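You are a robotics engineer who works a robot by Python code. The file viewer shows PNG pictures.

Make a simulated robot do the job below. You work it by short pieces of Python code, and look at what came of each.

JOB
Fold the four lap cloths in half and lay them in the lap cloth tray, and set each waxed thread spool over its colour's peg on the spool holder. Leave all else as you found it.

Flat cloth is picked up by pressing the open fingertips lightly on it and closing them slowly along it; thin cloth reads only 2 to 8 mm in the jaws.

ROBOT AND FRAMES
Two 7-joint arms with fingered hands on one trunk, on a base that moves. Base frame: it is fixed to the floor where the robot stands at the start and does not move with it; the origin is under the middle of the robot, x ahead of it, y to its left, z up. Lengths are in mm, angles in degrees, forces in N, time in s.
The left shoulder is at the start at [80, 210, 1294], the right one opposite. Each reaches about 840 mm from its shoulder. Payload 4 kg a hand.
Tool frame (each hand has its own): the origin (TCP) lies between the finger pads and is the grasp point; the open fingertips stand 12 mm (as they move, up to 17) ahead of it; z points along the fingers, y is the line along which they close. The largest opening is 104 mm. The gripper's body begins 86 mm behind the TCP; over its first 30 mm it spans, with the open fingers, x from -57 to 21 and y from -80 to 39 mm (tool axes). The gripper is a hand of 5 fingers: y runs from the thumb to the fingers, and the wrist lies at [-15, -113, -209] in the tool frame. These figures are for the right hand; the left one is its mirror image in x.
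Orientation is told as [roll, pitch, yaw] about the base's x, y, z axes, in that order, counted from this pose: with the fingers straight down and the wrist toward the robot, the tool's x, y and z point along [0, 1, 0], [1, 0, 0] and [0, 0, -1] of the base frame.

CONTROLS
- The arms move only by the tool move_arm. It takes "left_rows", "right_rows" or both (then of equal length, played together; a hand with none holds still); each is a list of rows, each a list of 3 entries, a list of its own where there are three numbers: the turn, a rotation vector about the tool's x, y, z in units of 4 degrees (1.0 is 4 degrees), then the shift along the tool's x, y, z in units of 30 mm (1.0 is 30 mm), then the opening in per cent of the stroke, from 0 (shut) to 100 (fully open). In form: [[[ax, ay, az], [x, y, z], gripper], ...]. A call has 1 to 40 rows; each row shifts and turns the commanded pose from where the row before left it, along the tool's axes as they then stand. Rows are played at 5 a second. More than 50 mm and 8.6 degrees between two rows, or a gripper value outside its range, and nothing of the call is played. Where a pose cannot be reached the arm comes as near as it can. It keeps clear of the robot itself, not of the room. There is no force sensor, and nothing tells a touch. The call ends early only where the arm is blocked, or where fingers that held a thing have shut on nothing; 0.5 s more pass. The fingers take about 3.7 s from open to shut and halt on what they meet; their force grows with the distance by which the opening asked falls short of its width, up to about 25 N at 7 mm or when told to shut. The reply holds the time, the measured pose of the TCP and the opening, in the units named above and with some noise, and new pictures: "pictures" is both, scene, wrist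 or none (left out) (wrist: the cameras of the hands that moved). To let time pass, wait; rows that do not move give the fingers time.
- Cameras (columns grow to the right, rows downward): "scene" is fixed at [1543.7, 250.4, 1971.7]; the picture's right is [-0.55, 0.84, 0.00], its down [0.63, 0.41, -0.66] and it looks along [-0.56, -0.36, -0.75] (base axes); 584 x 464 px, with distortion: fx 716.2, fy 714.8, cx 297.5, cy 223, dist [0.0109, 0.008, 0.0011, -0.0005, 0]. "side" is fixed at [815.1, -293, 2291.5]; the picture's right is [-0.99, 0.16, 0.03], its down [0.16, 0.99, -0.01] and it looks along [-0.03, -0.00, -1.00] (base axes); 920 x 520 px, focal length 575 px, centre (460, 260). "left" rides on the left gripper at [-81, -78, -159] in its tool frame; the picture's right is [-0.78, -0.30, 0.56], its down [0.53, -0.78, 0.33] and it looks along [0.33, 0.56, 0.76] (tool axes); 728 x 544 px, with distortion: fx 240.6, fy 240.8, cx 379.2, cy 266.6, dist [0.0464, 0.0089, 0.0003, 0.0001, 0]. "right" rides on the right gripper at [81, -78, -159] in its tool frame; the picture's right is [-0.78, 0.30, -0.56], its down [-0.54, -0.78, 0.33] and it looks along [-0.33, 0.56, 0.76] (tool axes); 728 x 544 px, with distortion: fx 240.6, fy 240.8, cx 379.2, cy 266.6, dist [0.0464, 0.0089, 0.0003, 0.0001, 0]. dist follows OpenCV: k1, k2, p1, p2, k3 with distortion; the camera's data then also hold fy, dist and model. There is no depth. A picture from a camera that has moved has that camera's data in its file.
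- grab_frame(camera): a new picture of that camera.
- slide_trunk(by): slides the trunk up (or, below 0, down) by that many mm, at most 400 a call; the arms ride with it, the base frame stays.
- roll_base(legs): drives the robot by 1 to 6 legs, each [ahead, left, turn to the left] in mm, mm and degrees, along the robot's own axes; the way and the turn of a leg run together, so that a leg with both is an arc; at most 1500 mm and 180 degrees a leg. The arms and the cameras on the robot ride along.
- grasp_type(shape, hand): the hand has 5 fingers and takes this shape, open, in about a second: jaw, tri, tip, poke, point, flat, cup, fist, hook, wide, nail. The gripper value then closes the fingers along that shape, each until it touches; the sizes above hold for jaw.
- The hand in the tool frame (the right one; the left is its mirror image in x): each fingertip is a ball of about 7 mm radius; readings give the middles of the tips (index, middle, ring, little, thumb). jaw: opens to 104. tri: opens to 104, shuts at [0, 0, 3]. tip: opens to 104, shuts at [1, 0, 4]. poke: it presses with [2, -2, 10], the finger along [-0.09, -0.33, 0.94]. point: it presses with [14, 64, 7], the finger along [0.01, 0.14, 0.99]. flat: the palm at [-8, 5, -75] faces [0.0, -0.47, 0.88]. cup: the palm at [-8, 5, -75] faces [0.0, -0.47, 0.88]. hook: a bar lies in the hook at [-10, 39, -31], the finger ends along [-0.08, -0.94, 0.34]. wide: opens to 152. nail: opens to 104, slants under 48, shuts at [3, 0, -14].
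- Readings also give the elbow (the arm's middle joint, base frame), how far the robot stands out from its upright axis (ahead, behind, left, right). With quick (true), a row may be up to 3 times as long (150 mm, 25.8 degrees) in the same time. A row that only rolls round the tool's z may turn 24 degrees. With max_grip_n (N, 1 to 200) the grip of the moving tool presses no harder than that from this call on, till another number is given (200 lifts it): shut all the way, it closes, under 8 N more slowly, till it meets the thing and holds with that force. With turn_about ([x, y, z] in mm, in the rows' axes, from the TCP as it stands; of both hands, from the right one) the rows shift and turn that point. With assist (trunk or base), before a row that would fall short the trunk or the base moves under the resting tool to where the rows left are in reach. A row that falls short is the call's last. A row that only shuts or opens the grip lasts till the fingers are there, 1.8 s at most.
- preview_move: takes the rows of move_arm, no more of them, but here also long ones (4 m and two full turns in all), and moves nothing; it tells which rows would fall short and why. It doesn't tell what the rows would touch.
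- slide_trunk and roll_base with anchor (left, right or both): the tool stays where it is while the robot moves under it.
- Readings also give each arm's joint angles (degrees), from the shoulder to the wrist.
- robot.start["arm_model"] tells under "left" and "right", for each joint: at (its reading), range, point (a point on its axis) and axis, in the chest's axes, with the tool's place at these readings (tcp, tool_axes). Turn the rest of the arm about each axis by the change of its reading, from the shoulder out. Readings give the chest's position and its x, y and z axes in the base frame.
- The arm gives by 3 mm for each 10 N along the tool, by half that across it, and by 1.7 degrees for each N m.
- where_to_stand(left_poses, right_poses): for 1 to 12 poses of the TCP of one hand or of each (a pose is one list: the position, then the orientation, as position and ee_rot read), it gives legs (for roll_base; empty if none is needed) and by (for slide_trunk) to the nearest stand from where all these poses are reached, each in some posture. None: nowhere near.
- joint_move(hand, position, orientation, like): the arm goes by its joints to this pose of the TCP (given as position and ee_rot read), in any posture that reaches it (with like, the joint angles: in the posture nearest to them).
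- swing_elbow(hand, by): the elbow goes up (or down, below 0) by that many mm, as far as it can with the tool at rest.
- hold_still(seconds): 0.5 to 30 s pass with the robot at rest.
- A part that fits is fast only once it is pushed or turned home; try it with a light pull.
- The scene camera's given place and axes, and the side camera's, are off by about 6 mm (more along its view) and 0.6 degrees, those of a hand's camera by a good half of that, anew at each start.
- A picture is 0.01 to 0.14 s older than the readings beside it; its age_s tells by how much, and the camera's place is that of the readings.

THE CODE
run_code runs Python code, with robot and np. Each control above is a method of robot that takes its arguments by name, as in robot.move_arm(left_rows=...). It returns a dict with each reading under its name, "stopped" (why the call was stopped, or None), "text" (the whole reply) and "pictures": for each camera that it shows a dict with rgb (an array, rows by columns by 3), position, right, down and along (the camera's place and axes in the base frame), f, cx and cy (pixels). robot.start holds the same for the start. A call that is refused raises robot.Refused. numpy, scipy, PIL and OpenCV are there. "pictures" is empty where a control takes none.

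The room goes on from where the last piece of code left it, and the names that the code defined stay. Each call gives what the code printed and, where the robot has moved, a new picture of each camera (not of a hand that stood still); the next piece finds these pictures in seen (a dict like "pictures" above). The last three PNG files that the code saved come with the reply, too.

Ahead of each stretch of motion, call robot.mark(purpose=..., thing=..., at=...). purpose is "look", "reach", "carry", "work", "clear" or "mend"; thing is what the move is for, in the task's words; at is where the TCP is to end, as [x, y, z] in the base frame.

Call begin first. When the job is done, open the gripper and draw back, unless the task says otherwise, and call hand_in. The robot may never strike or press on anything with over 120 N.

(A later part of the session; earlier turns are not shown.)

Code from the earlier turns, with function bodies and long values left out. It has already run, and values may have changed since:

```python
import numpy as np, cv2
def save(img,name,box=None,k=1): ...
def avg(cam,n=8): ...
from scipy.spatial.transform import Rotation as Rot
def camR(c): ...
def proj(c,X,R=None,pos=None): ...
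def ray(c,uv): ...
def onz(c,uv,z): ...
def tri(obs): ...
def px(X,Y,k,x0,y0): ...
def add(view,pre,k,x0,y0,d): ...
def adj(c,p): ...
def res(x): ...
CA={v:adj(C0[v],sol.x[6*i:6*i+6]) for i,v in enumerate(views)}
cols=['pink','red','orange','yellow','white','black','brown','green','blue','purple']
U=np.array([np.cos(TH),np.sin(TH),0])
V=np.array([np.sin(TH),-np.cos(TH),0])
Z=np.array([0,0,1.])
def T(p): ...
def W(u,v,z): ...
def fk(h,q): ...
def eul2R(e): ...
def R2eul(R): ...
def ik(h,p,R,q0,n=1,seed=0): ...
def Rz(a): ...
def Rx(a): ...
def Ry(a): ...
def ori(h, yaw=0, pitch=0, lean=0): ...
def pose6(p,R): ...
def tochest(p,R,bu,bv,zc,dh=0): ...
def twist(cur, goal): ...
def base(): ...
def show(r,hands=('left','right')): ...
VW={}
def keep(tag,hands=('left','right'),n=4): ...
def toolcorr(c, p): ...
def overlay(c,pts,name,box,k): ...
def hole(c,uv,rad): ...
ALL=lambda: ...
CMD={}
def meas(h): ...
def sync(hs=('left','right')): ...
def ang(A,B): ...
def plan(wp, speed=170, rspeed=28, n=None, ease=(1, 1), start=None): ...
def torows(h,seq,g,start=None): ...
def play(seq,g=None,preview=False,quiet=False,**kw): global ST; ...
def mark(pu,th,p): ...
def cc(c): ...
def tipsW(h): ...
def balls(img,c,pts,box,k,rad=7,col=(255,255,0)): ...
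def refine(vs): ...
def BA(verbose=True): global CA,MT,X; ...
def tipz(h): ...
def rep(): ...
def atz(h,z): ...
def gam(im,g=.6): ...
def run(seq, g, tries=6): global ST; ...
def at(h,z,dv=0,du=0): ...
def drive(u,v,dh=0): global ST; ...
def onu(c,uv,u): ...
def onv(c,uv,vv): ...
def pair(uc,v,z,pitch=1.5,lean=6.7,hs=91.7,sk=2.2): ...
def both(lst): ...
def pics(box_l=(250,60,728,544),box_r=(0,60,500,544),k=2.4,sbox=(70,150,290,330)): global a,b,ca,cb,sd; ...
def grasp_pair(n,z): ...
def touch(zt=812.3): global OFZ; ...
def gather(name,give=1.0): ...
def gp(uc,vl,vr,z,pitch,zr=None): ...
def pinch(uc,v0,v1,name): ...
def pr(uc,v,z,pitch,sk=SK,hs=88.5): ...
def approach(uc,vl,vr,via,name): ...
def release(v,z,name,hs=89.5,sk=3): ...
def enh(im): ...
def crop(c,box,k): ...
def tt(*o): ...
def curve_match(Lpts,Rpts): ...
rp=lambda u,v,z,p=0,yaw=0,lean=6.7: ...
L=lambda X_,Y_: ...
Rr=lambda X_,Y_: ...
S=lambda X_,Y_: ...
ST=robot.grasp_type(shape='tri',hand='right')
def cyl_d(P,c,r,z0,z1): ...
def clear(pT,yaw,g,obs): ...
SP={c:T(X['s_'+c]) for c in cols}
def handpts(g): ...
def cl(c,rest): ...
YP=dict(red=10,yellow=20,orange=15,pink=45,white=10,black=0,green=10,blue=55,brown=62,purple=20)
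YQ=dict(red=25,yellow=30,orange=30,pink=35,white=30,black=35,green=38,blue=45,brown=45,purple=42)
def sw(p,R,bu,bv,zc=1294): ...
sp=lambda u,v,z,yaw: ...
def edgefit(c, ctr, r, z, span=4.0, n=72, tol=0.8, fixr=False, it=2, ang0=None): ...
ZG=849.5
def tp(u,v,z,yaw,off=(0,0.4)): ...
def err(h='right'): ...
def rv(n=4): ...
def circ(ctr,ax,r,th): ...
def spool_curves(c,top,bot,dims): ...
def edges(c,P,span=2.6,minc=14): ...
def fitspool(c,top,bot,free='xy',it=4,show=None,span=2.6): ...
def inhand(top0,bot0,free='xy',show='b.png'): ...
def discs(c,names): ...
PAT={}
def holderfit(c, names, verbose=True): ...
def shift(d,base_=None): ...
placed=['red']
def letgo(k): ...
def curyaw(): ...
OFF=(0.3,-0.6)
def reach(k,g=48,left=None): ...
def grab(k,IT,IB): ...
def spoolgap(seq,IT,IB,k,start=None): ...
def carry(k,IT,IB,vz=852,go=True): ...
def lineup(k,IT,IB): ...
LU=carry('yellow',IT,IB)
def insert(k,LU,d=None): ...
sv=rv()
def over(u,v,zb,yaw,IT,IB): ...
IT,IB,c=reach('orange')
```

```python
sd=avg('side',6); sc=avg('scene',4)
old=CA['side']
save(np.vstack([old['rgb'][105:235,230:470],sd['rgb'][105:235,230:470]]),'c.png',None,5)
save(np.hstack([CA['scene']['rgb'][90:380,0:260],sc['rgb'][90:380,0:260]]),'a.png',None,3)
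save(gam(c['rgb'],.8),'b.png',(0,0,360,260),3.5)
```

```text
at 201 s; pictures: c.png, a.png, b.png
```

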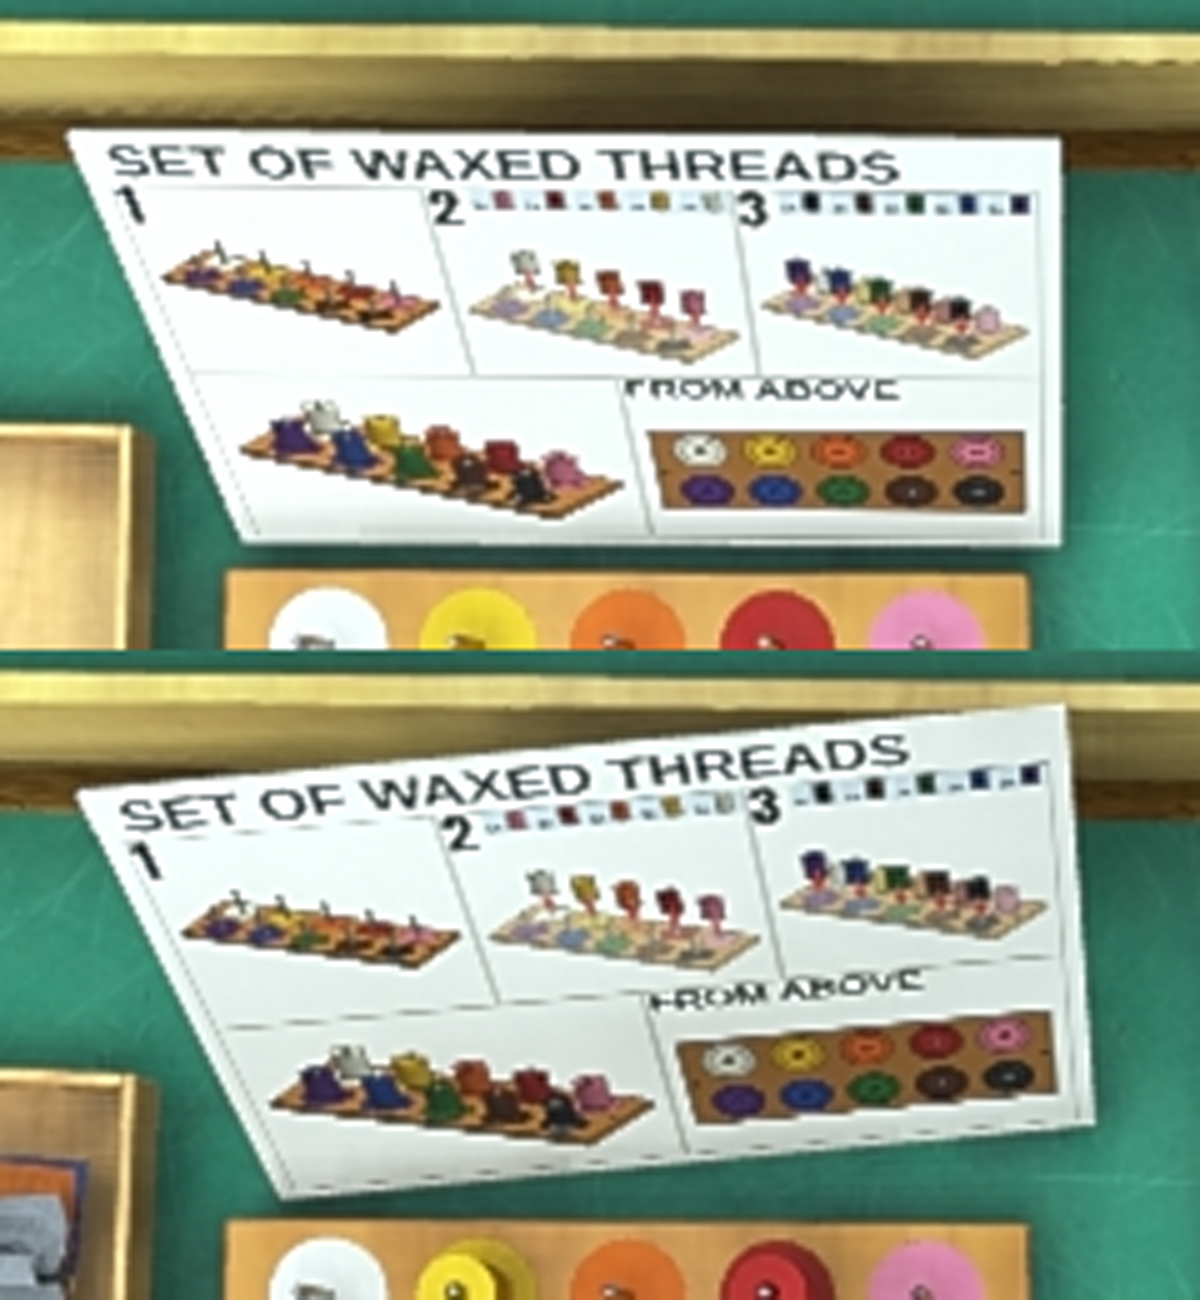

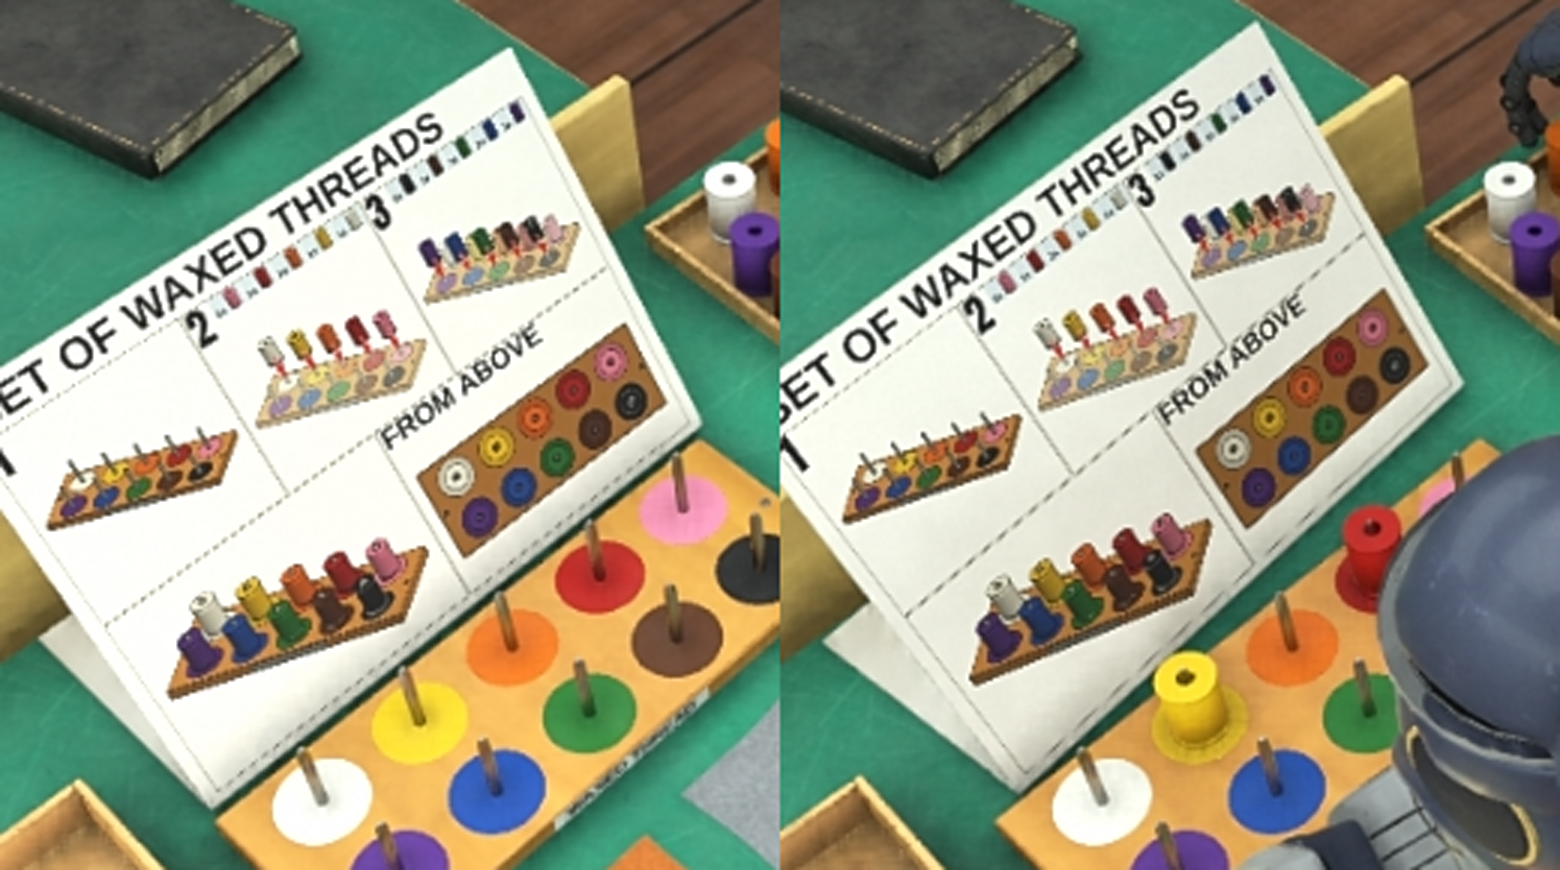

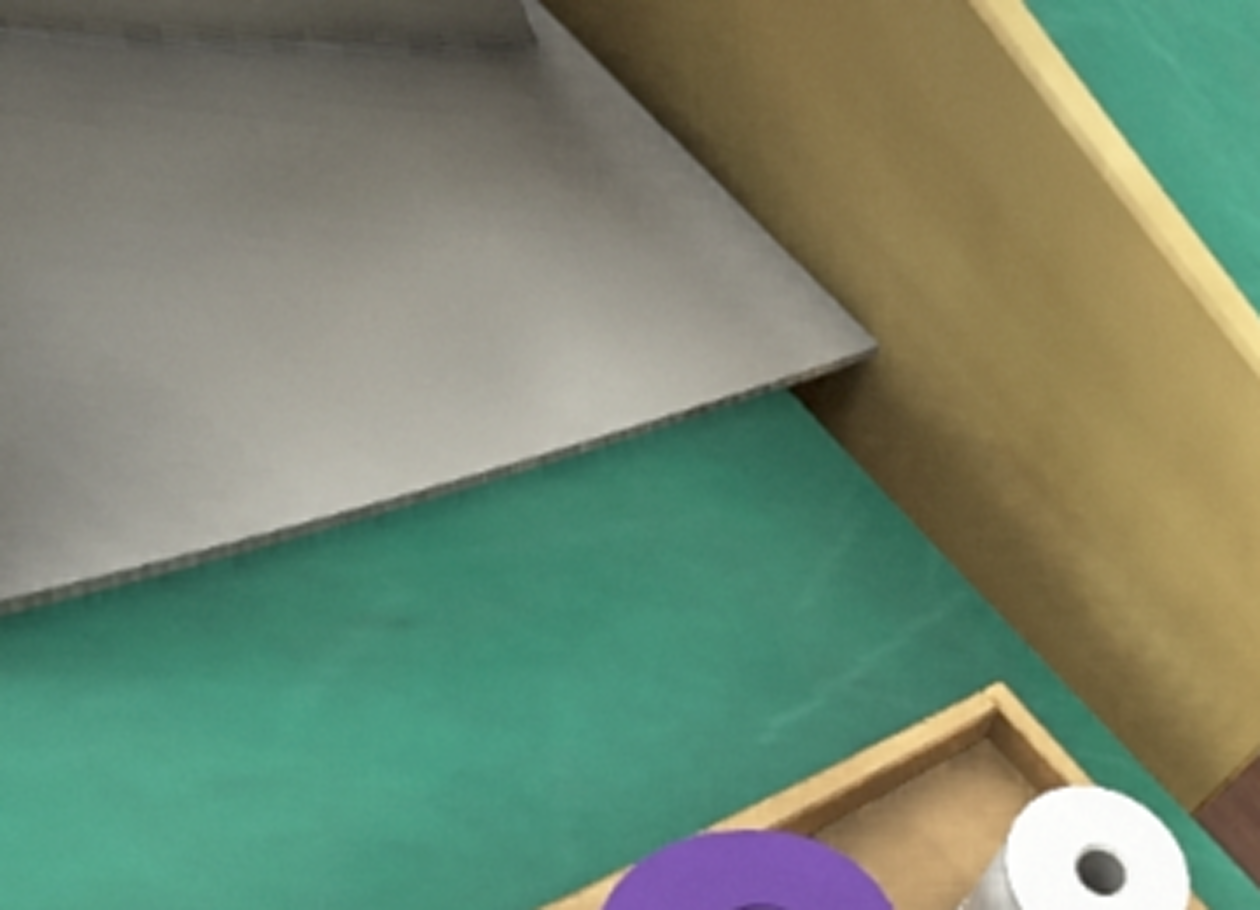

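```python
cs_=CA['side']; P5=lambda X_,Y_:px(X_,Y_-650,5,230,105)
BLs=T(onz(cs_,P5(282,1197),802)[0]); BRs=T(onz(cs_,P5(1095,1123),802)[0]); TRs=T(tri([(cs_,P5(1063,704)),(CA['scene'],px(1256-780,22,3,0,90))]))
oL=T(onz(cs_,px(243,542,5,230,105),802)[0]); oR=T(onz(cs_,px(1060,546,5,230,105),802)[0])
print('old',oL.round(0),oR.round(0),'new',BLs.round(0),BRs.round(0),TRs.round(0),'turn',np.degrees(np.arctan2(*(BRs-BLs)[[1,0]]*[1,-1])).round(1))
def sheet_d(P):
    e1=BLs-BRs; e2=TRs-BRs; d=P-BRs
    s_=np.clip(d@e1/(e1@e1),0,1); t_=np.clip(d@e2/(e2@e2),0,1)
    return np.linalg.norm(d-np.outer(s_,e1)-np.outer(t_,e2),axis=1)
BODY=np.array([(12,40,-50,13),(-12,42,-50,13),(14,30,-80,14),(-12,32,-82,14),(-35,26,-75,14),(-45,15,-70,14),(-15,0,-105,38),(-15,-50,-140,42),(-15,-113,-209,55),(81,-78,-159,32),(0,0,25,24),(0,0,36,21)],float)
def sheetgap(seq,g=48):
    H=np.r_[handpts(g),BODY]; prev=CMD['right']; dm=999
    for q in seq:
        for f in(.5,1): dm=min(dm,(sheet_d(T(prev[0]+(q[0]-prev[0])*f+H[:,:3]@q[1].T))-H[:,3]).min())
        prev=q
    return round(float(dm),1)
def route(s,t,vmax=470):
    # ground track from s to t, bowed toward the robot so that it passes the sheet's right edge at v<=vmax
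    s,t=np.array(s[:2]),np.array(t[:2]); f=np.linspace(0,1,200)[:,None]
    for b_ in np.arange(0,200,2.):
        C=(s+t)/2+b_*np.array([-.45,-1]); P=(1-f)**2*s+2*f*(1-f)*C+f**2*t
        m=P[:,0]>=315
        if P[m,1].max()<=vmax: break
    d=np.r_[0,np.cumsum(np.linalg.norm(np.diff(P,axis=0),axis=1))]
    return (lambda x:(np.interp(x,d,P[:,0]),np.interp(x,d,P[:,1]))),d[-1]
def carry(k,IT,IB,vz=852,go=True):
    p,R=CMD['right']; s=T(p+R@IB); t=PAT[k]+[-.7,0,0]; y0,y1=curyaw(),YQ[k]; xy,D=route(s,t)
    m=lambda d,zb:over(*xy(d),zb,y0+(y1-y0)*min(1,d/(D-30)),IT,IB)
    wp=[(p+Z*(vz-s[2]),R),m(14,878),m(70,894)]+[m(d,896) for d in np.linspace(70,D-45,4)[1:]]+[m(D,884.5)]
    seq=plan({'right':wp},speed=195,rspeed=36)['right']; g=spoolgap(seq,IT,IB,k); sg=sheetgap(seq,34); print('rows',len(seq),'gaps',g,'sheet',sg)
    if min(g)<3.5 or sg<25: raise RuntimeError('too close')
    if not go: return seq
    mark('carry',k+' waxed thread spool',W(t[0],t[1],863))
    play({'right':seq},0,quiet=True); print(ST['clock'],ST['right_opening'],err(),ST['right_joint angles'],'elbow',T(ST['right_elbow']).round(0))
    return lineup(k,IT,IB)
def reach(k,g=48,go=True):
    s=T(CMD['right'][0]); t=SP[k]+[-.3,.7,0]; y0,y1=curyaw(),YP[k]; xy,D=route(s,t)
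    m=lambda d,z:sp(*xy(d),z,y0+(y1-y0)*np.clip((d-10)/(D-35),0,1))
    wp=[(W(s[0],s[1],886),CMD['right'][1]),m(28,908)]+[m(d,z) for d,z in zip(np.linspace(28,D-30,5)[1:],(911,912,908,893))]+[tp(t[0],t[1],873,y1,OFF)]
    s1=plan({'right':wp},speed=200,rspeed=36,ease=(1,0))['right']
    s1+=[tp(t[0],t[1],z,y1,OFF) for z in(860,852,ZG)]
    obs=[(SP[n],19.3,806,858) for n in cols if n not in placed]+[(PAT[n],19.3,819,871.5) for n in placed]+[(PAT[n],4,819,878) for n in cols]
    H=handpts(g); dmin=99; prev=CMD['right']
    for q in s1:
        for f in(.33,.66,1):
            P=T(prev[0]+(q[0]-prev[0])*f+H[:,:3]@q[1].T); dmin=min(dmin,min((cyl_d(P,*o)-H[:,3]).min() for o in obs))
        prev=q
    sg=sheetgap(s1); print('rows',len(s1),'least gap',round(dmin,1),'sheet',sg)
    if dmin<1.5 or sg<20: raise RuntimeError('too close')
    if not go: return s1
    mark('reach',k+' waxed thread spool',s1[-1][0])
    play({'right':s1},g,quiet=True); print(ST['clock'],err(),ST['right_joint angles'],'elbow',T(ST['right_elbow']).round(0))
    p,R=meas('right'); top=R.T@(W(t[0],t[1],858)-p); bot=R.T@(W(t[0],t[1],806)-p)
    return inhand(top,bot)
# refine the other spools from this close view
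for n in('white','purple','black'):
    t_,b_,dm,q=fitspool(c,W(*SP[n][:2],858),W(*SP[n][:2],806),'xy',it=5); print(n,(T(t_)-SP[n]).round(1),(T(b_)-SP[n]).round(1),q)
seq=carry('orange',IT,IB,go=False); print(np.array([T(q[0]) for q in seq]).round(0).tolist())
```

```text
old [764. 492. 802.] [344. 491. 802.] new [744. 489. 802.] [325. 529. 802.] [ 340.  680. 1064.] turn 5.5
white [0.4 1.  0.1] [  0.6   2.3 -51.9] (103, 120)
purple [ 0.5  0.8 -0.1] [  0.3   0.8 -52.1] (104, 126)
black [0.7 0.8 0. ] [  0.6   0.9 -52. ] (101, 126)
rows 17 gaps (np.float64(6.5), np.float64(74.6)) sheet 78.3
[[123.0, 618.0, 863.0], [123.0, 618.0, 889.0], [133.0, 606.0, 922.0], [156.0, 580.0, 935.0], [184.0, 554.0, 938.0], [213.0, 530.0, 939.0], [244.0, 507.0, 939.0], [276.0, 489.0, 940.0], [310.0, 473.0, 940.0], [346.0, 458.0, 940.0], [382.0, 448.0, 940.0], [419.0, 443.0, 940.0], [456.0, 438.0, 940.0], [494.0, 436.0, 940.0], [531.0, 435.0, 938.0], [554.0, 437.0, 931.0], [563.0, 438.0, 928.0]]
at 201 s; pictures: none, as the robot has not moved
```

```python
IT,IB=grab('orange',IT,IB); LU=carry('orange',IT,IB)
```

```text
in hand: top [-0.43 -0.85 -8.4 ] bottom [-0.26 -1.72 43.6 ] (107, 118) | table top [123.3 617.1 858.1] bottom [123.2 616.3 806.1]
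  opening 28.7 foot [-0.2  -1.67 43.6 ]
rows 17 gaps (np.float64(6.5), np.float64(74.6)) sheet 77.8
207.0 26.6 (array([ 1.22,  0.43, -0.6 ]), array([-0.3 , -0.1 ,  0.34])) [-5.9, 32.5, -47.0, 84.7, 8.2, -72.7, 25.6] elbow [ 258.  191. 1034.]
in hand: top [ 0.58 -0.64 -8.4 ] bottom [-2.01 -1.31 43.61] (93, 111) | table top [565.3 438.4 935.9] bottom [562.8 439.4 883.9]
  holder [ 0.03  0.61 -0.63] [-0.23 -0.   -0.01] inliers 508 543
  peg tip [563.57 437.88 877.52] foot as gripped [564.16 438.16 883.9 ] as seen [562.76 439.37 883.89] top moved [ 1.    0.21 -0.  ]
at 207 s; pictures: scene, right, side, b.png
```

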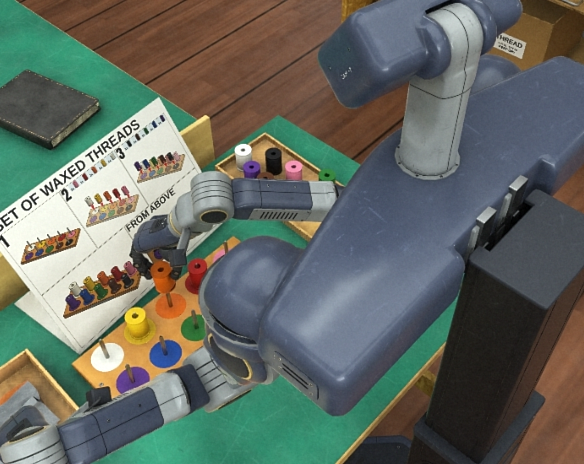

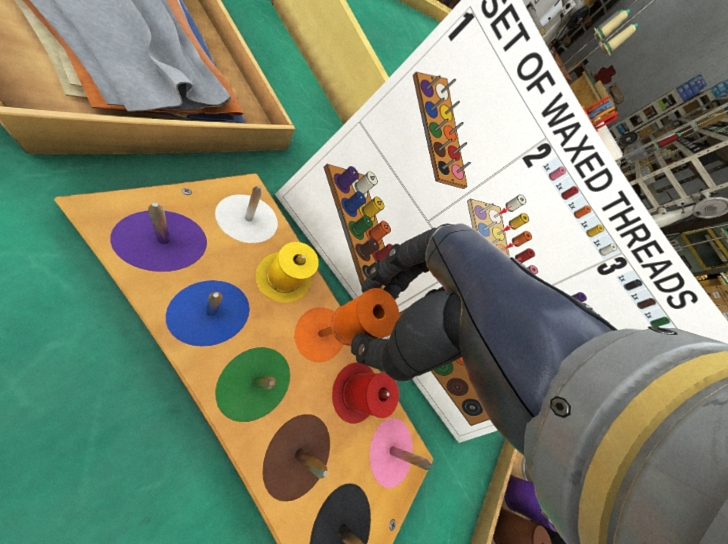

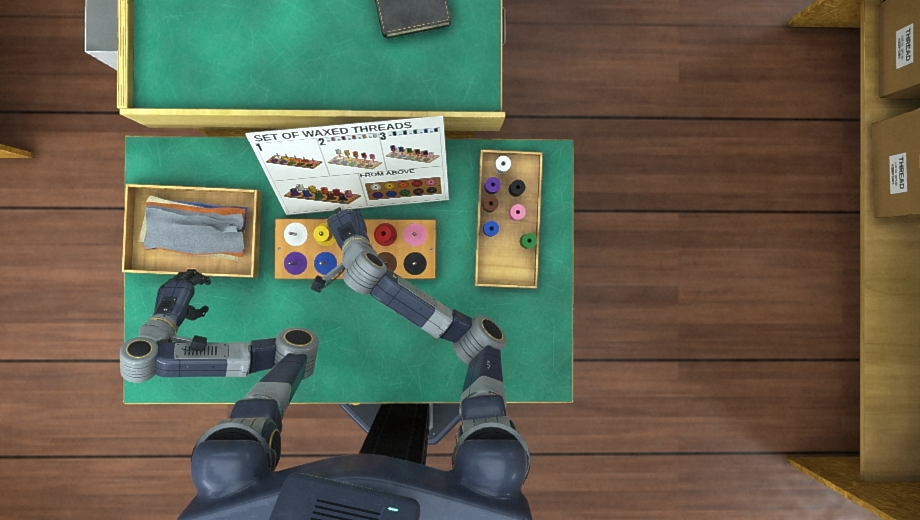

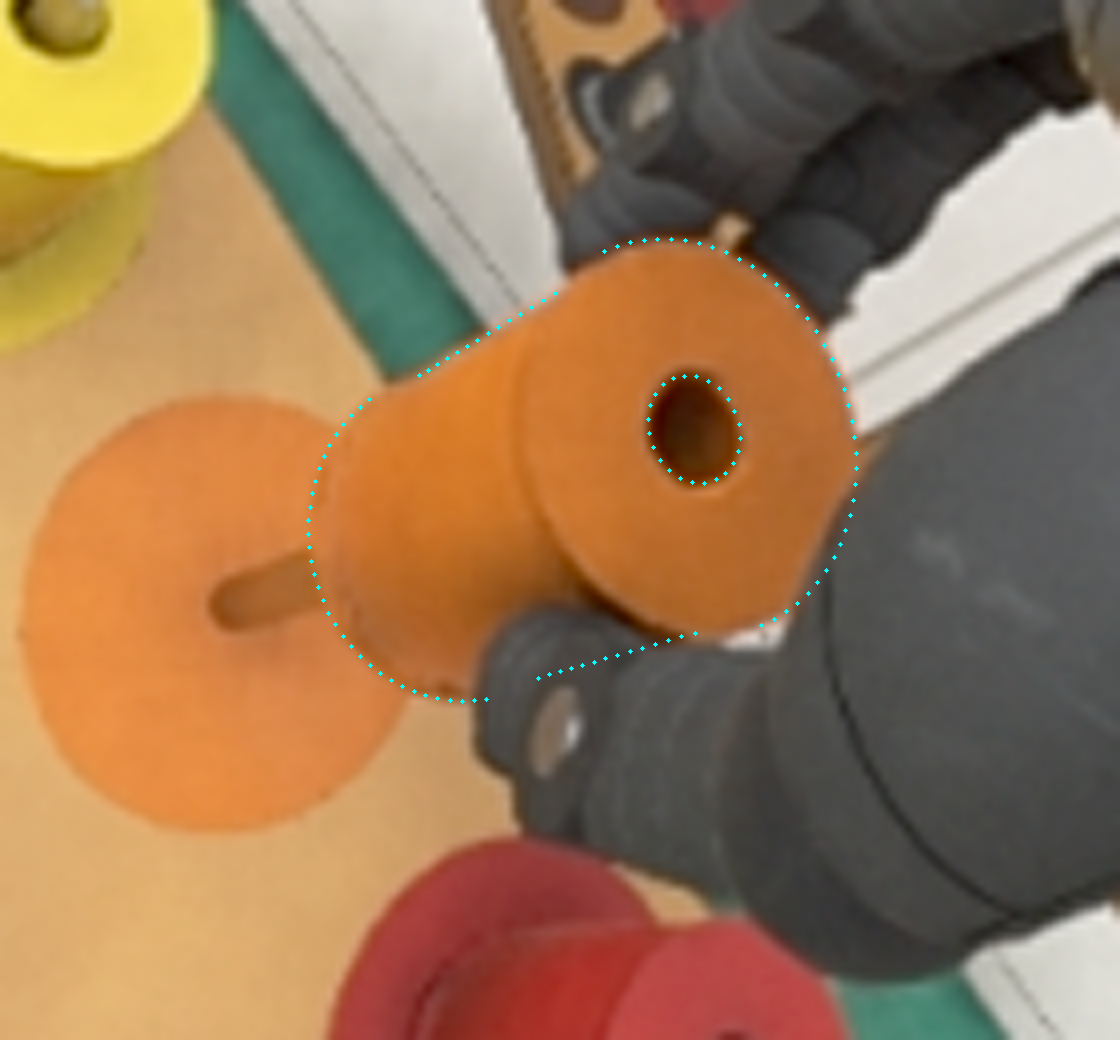

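```python
def lineup(k,IT,IB):
    it,ib,c=inhand(IT,IB); hf=holderfit(c,cols); p,R=meas('right')
    tip=T(hf(PAT[k]+[0,0,58.5])); base_=T(hf(PAT[k])); f1=T(p+R@IB); f2=T(p+R@ib)
    print('  peg tip',tip.round(2),'foot as gripped',f1.round(2),'as seen',f2.round(2),'top moved',(it-IT).round(2))
    return tip,base_,it,ib,c
def insert(k,LU,w=.7):
    tip,base_,it,ib,c=LU; it=w*it+(1-w)*IT; ib=w*ib+(1-w)*IB
    p,R=meas('right'); f=T(p+R@ib); e=err()[0]; d=(tip-f)[:2]+0.3*e[:2]; dz=(base_[2]+0.6)-f[2]
    ax=R@(ib-it); ax/=np.linalg.norm(ax); rot=np.cross(ax,-Z)
    if np.degrees(np.linalg.norm(rot))<1: rot=rot*0
    p0,R0_=CMD['right']; foot=p0+R0_@ib; print('  shift',np.round(d,2),round(dz,1),'turn',np.degrees(np.linalg.norm(rot)).round(1))
    zs=[-2.5,-7,-13,-22,-34,-47,dz+7,dz+1.5,dz]; seq=[]
    for i,z in enumerate(zs):
        a_=.8 if i==0 else 1; Rn=Rot.from_rotvec(rot*min(1,(i+1)/4)).as_matrix()@R0_
        seq.append((foot+a_*(d[0]*U+d[1]*V)+z*Z-Rn@ib,Rn))
    play({'right':seq},0,quiet=True); print(ST['clock'],ST['right_opening'],err())
    it2,ib2,c=inhand(it,ib,'xyz'); return it2,c
LU=lineup('orange',IT,IB)
it,c=insert('orange',LU,.85)
```

```text
in hand: top [ 0.58 -0.65 -8.4 ] bottom [-2.01 -1.26 43.61] (91, 112) | table top [565.3 438.4 935.9] bottom [562.8 439.4 883.9]
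  holder [ 0.04  0.61 -0.64] [-0.23  0.   -0.01] inliers 511 543
  peg tip [563.58 437.88 877.51] foot as gripped [564.16 438.16 883.9 ] as seen [562.78 439.41 883.89] top moved [ 1.01  0.2  -0.  ]
  shift [ 0.96 -1.21] -64.3 turn 2.5
209.2 28.6 (array([ 1.24,  0.3 , -0.76]), array([ 0.01, -0.19,  0.23]))
in hand: top [ 0.25 -1.21 -8.98] bottom [-1.88 -0.17 43.05] (66, 96) | table top [563.6 437.5 872.1] bottom [564.2 438.8 820. ]
at 209 s; pictures: scene, right, side, b.png
```

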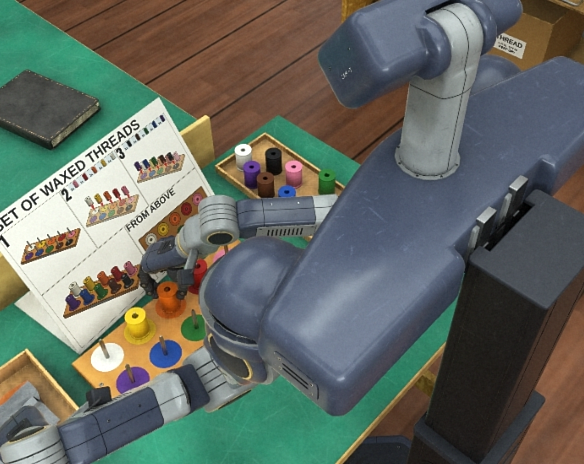

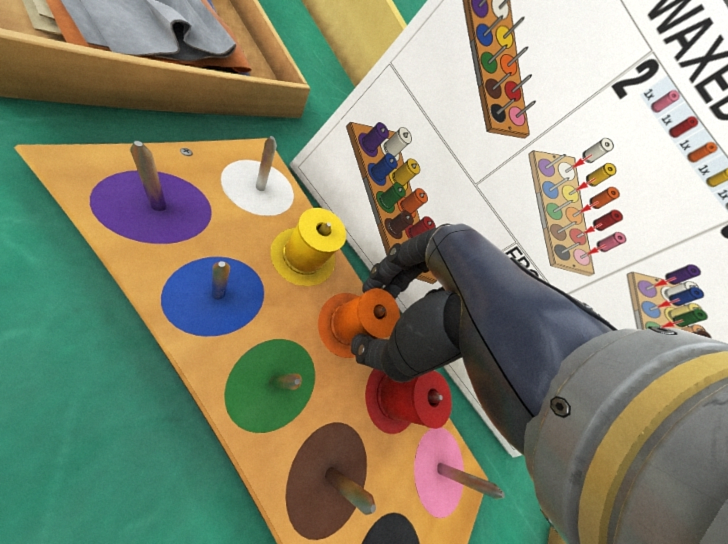

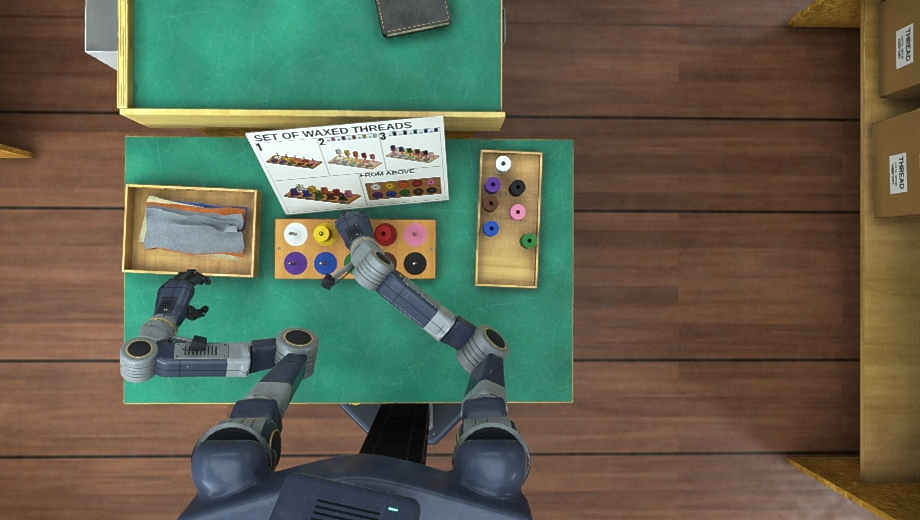

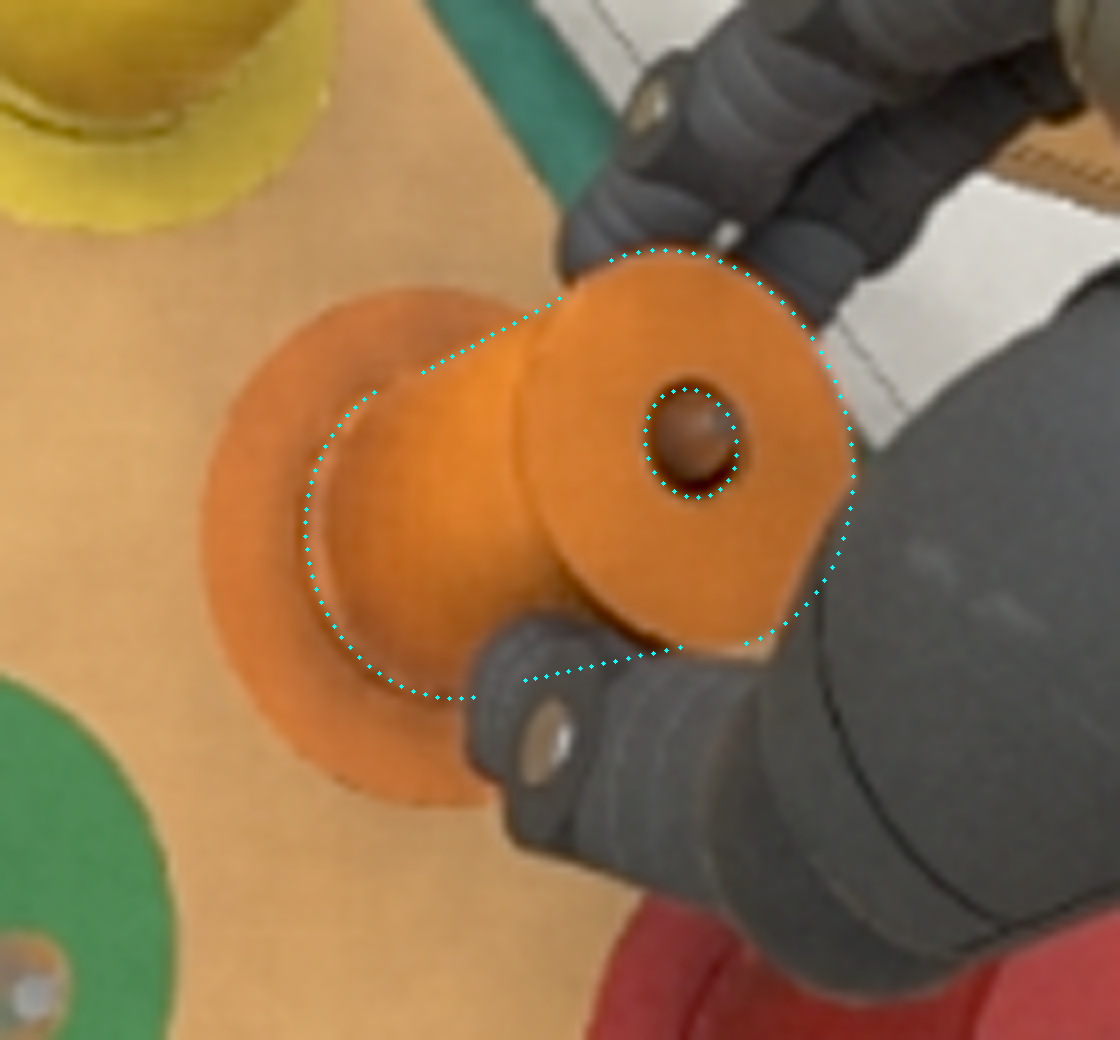

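```python
VO=c
letgo('orange'); placed.append('orange')
IT,IB,c=reach('pink')
```

```text
rows 16 least gap 4.8 sheet 54.6
214.9 (array([ 1.17, -0.29,  0.1 ]), array([-0.3 , -0.1 ,  0.24])) [46.5, 32.3, -33.7, 64.1, 50.8, -74.5, -65.6] elbow [ 143.  133. 1031.]
in hand: top [-0.17 -0.42 -8.4 ] bottom [-0.01 -1.33 43.59] (92, 126) | table top [153.7 494.5 858. ] bottom [153.3 494.  806. ]
at 215 s; pictures: scene, right, side, b.png
```

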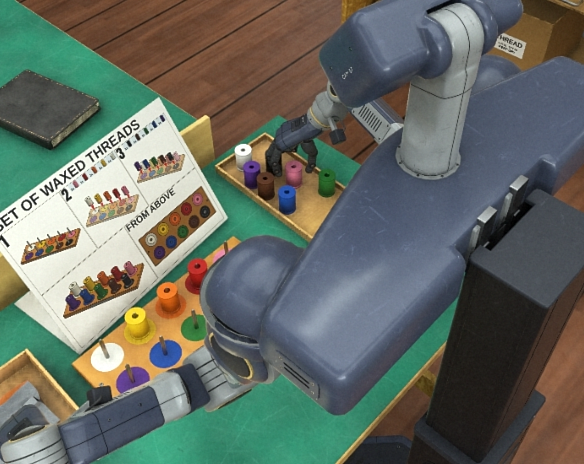

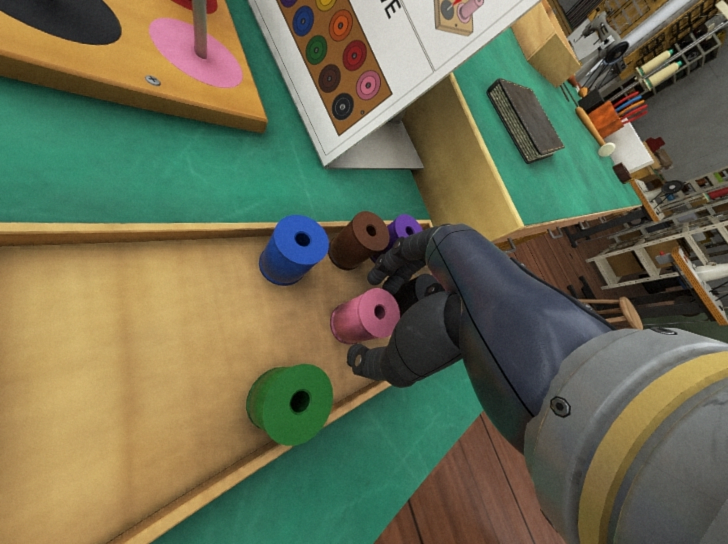

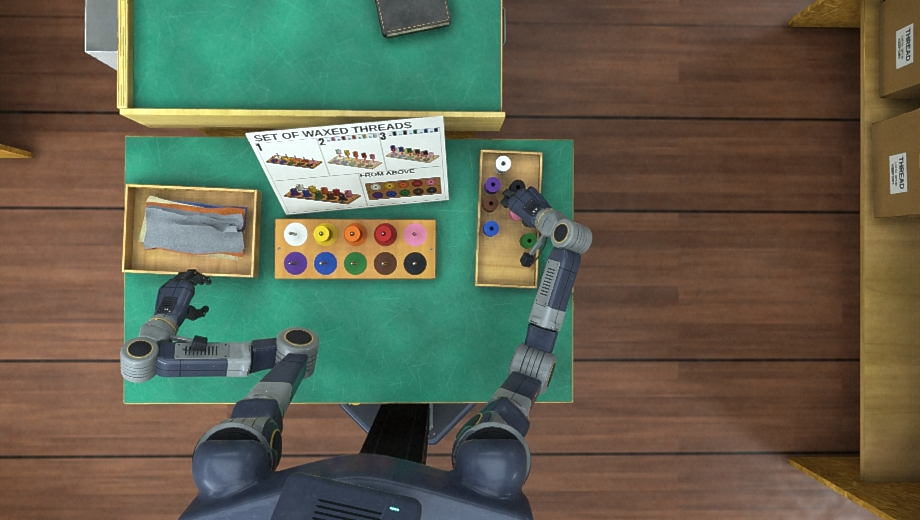

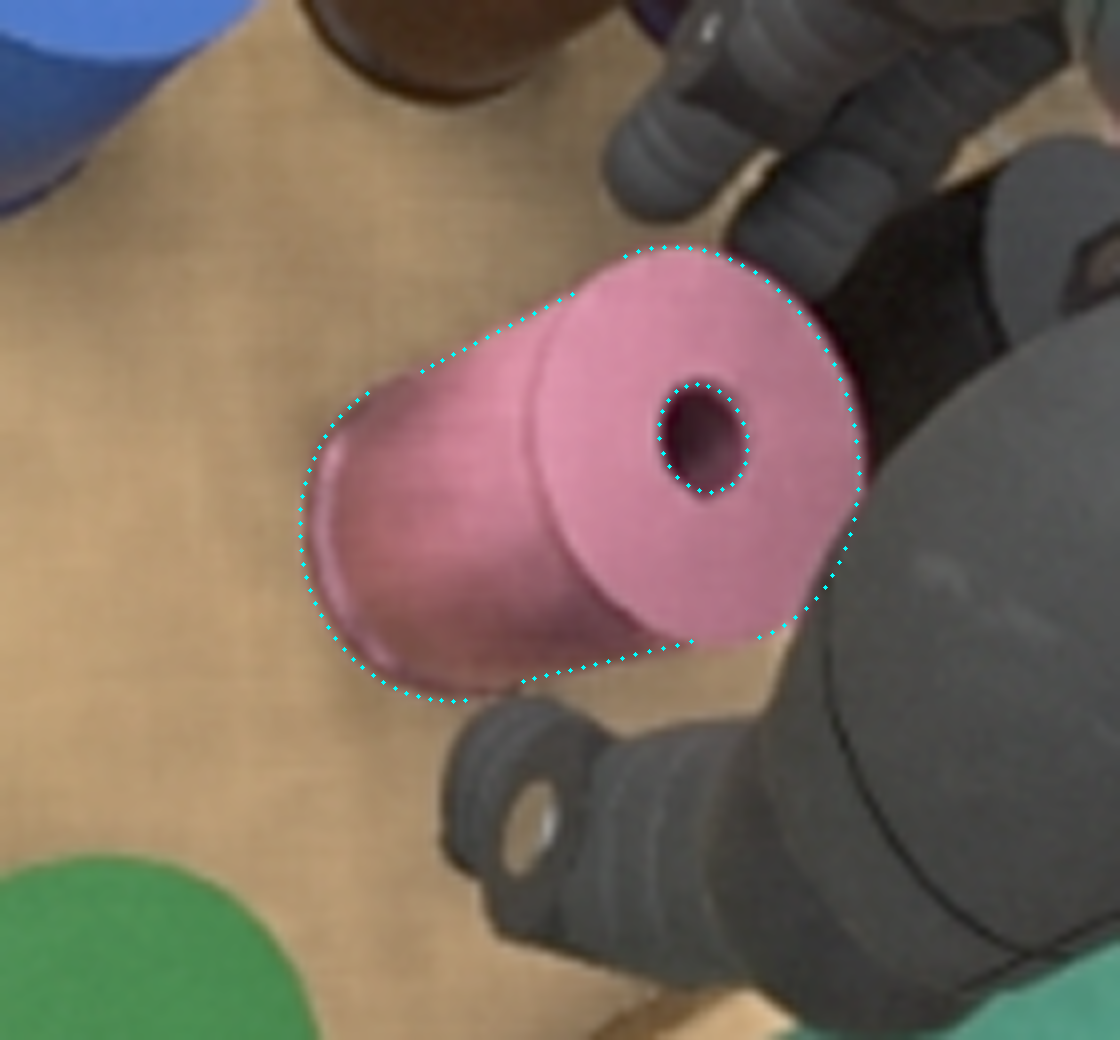

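```python
for n in('blue','green','brown'):
    t_,b_,dm,q=fitspool(c,W(*SP[n][:2],858),W(*SP[n][:2],806),'xy',it=5); print(n,(T(t_)-SP[n]).round(1),(T(b_)-SP[n]).round(1),q)
YQ['pink']=38
IT,IB=grab('pink',IT,IB); LU=carry('pink',IT,IB,vz=858)
```

```text
blue [0.3 0.7 0. ] [  0.2   0.4 -52. ] (123, 126)
green [-0.3  0.5 -0.1] [ -0.2   0.3 -52.1] (107, 126)
brown [ 0.5  0.9 -0.1] [  0.4   1.1 -52.1] (106, 119)
in hand: top [-0.56 -1.39 -8.42] bottom [-0.98 -2.82 43.57] (84, 118) | table top [152.8 494.  857.8] bottom [151.7 493.4 805.8]
  opening 29.5 foot [-1.05 -2.18 43.57]
rows 11 gaps (np.float64(6.5), np.float64(73.3)) sheet 90.4
219.9 29.5 (array([ 1.63, -0.27,  0.03]), array([-0.3 , -0.1 ,  0.04])) [23.7, 19.4, -45.7, 99.0, 22.3, -75.5, -11.6] elbow [ 210.  114. 1007.]
in hand: top [-0.49 -1.82 -8.42] bottom [-1.04 -1.8  43.58] (83, 117) | table top [413.1 437.1 936.5] bottom [412.8 437.7 884.5]
  holder [ 0.02 -0.03 -0.58] [-0.14  0.03 -0.01] inliers 512 552
  peg tip [411.52 437.3  877.54] foot as gripped [412.51 437.46 884.52] as seen [412.76 437.75 884.52] top moved [ 0.07 -0.42 -0.01]
at 220 s; pictures: scene, right, side, b.png
```

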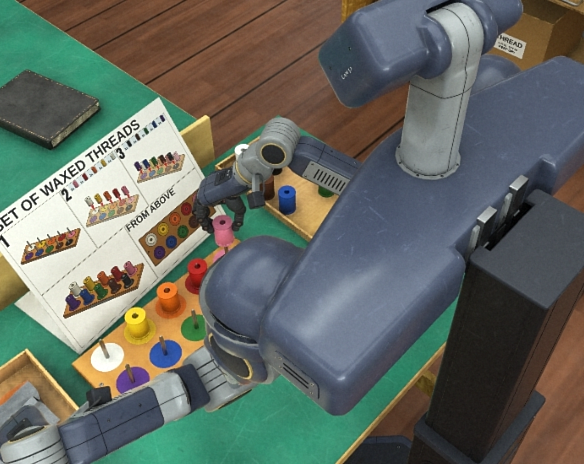

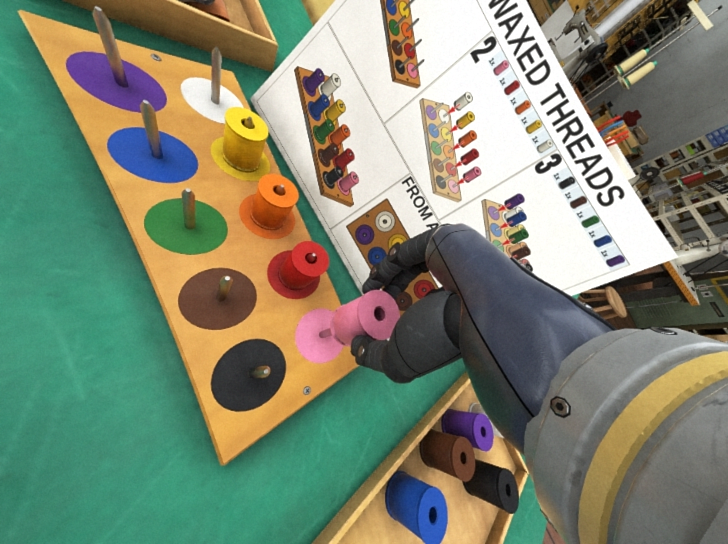

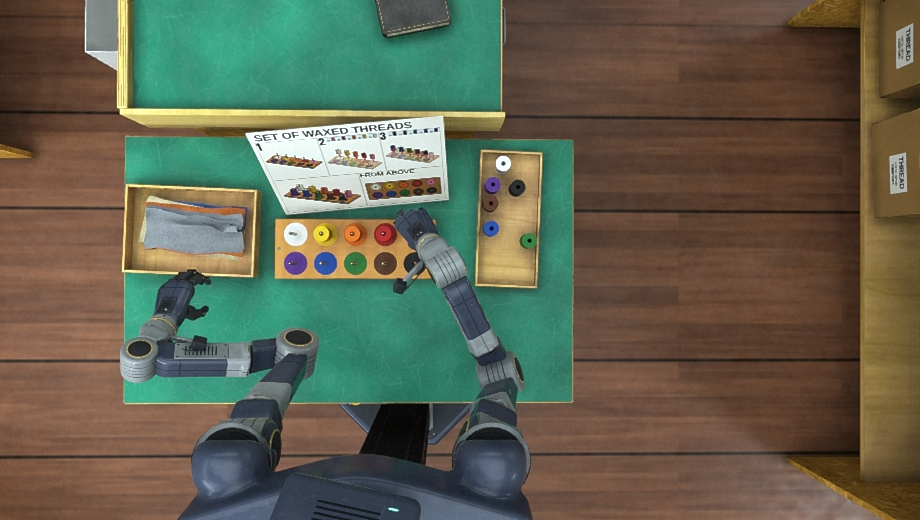

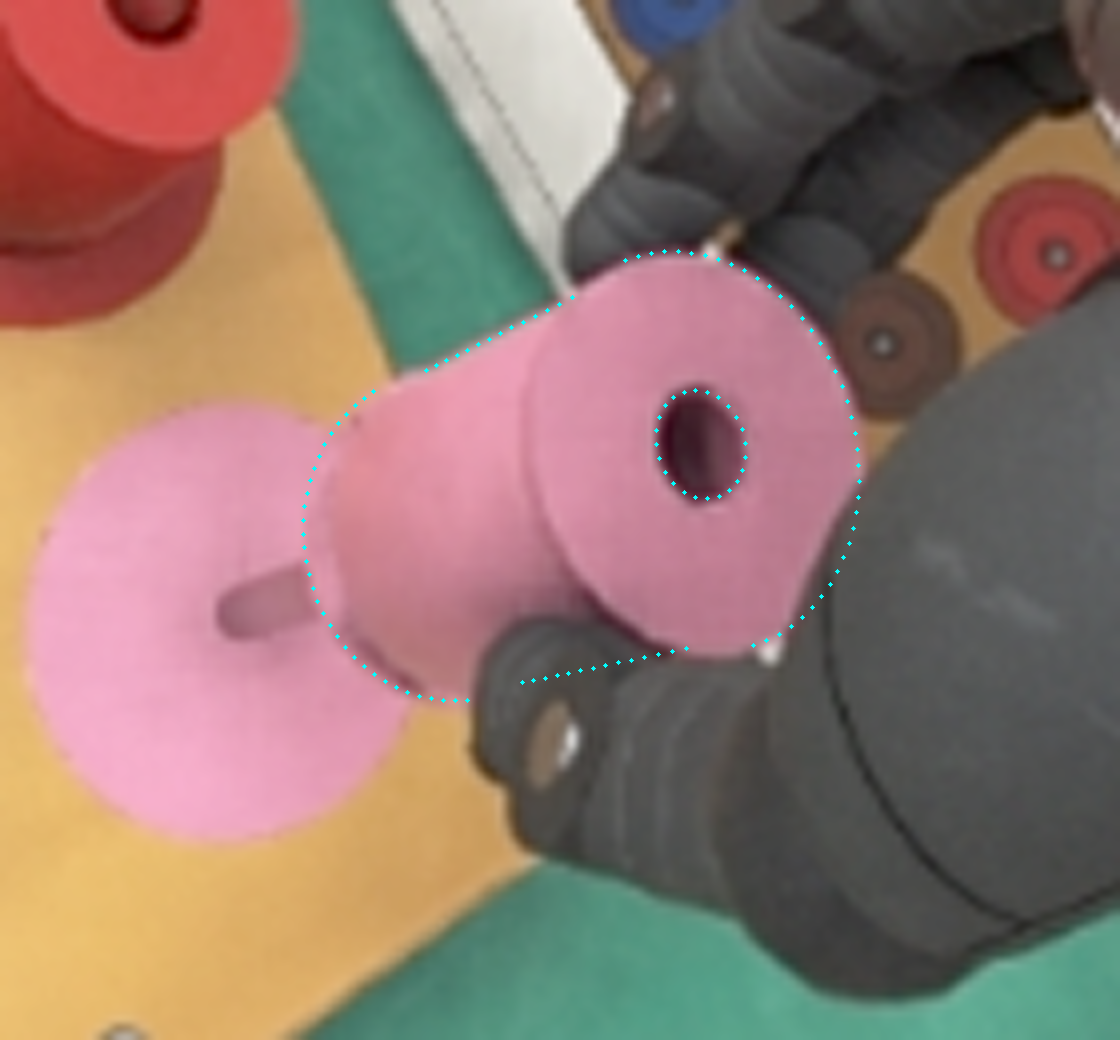

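```python
def seat(k,LU,w=.7):
    it,c=insert(k,LU,w); p,R=meas('right'); ztop=T(p+R@it)[2]
    if not (868<ztop<874.5): raise RuntimeError('not seated? top at %.1f'%ztop)
    save(gam(c['rgb'],.8),'a.png',(150,150,480,480),3); VW['seat_'+k]=c
    letgo(k); placed.append(k)
seat('pink',LU)
for n in('white','purple','black','brown','blue'): SP[n]=SP[n]+[.4,.1,0]
IT,IB,c=reach('white')
```

```text
shift [-0.68 -0.45] -64.9 turn 0.0
222.1 29.4 (array([ 1.12,  0.38, -0.39]), array([-0.2 , -0.1 ,  0.04]))
in hand: top [  0.73  -3.37 -11.02] bottom [-1.37 -3.18 40.97] (60, 107) | table top [411.9 435.4 873.8] bottom [410.4 437.  821.8]
rows 13 least gap 4.4 sheet 58.2
226.9 (array([ 0.85,  0.93, -0.1 ]), array([-0.1 ,  0.  , -0.26])) [26.6, 42.1, -32.6, 49.0, 31.3, -50.4, -16.8] elbow [ 163.  205. 1059.]
in hand: top [-0.8  -1.35 -8.6 ] bottom [-1.52  0.96 43.4 ] (89, 122) | table top [190.4 615.6 858. ] bottom [190.1 618.1 806. ]
at 227 s; pictures: scene, right, side, a.png, b.png
```

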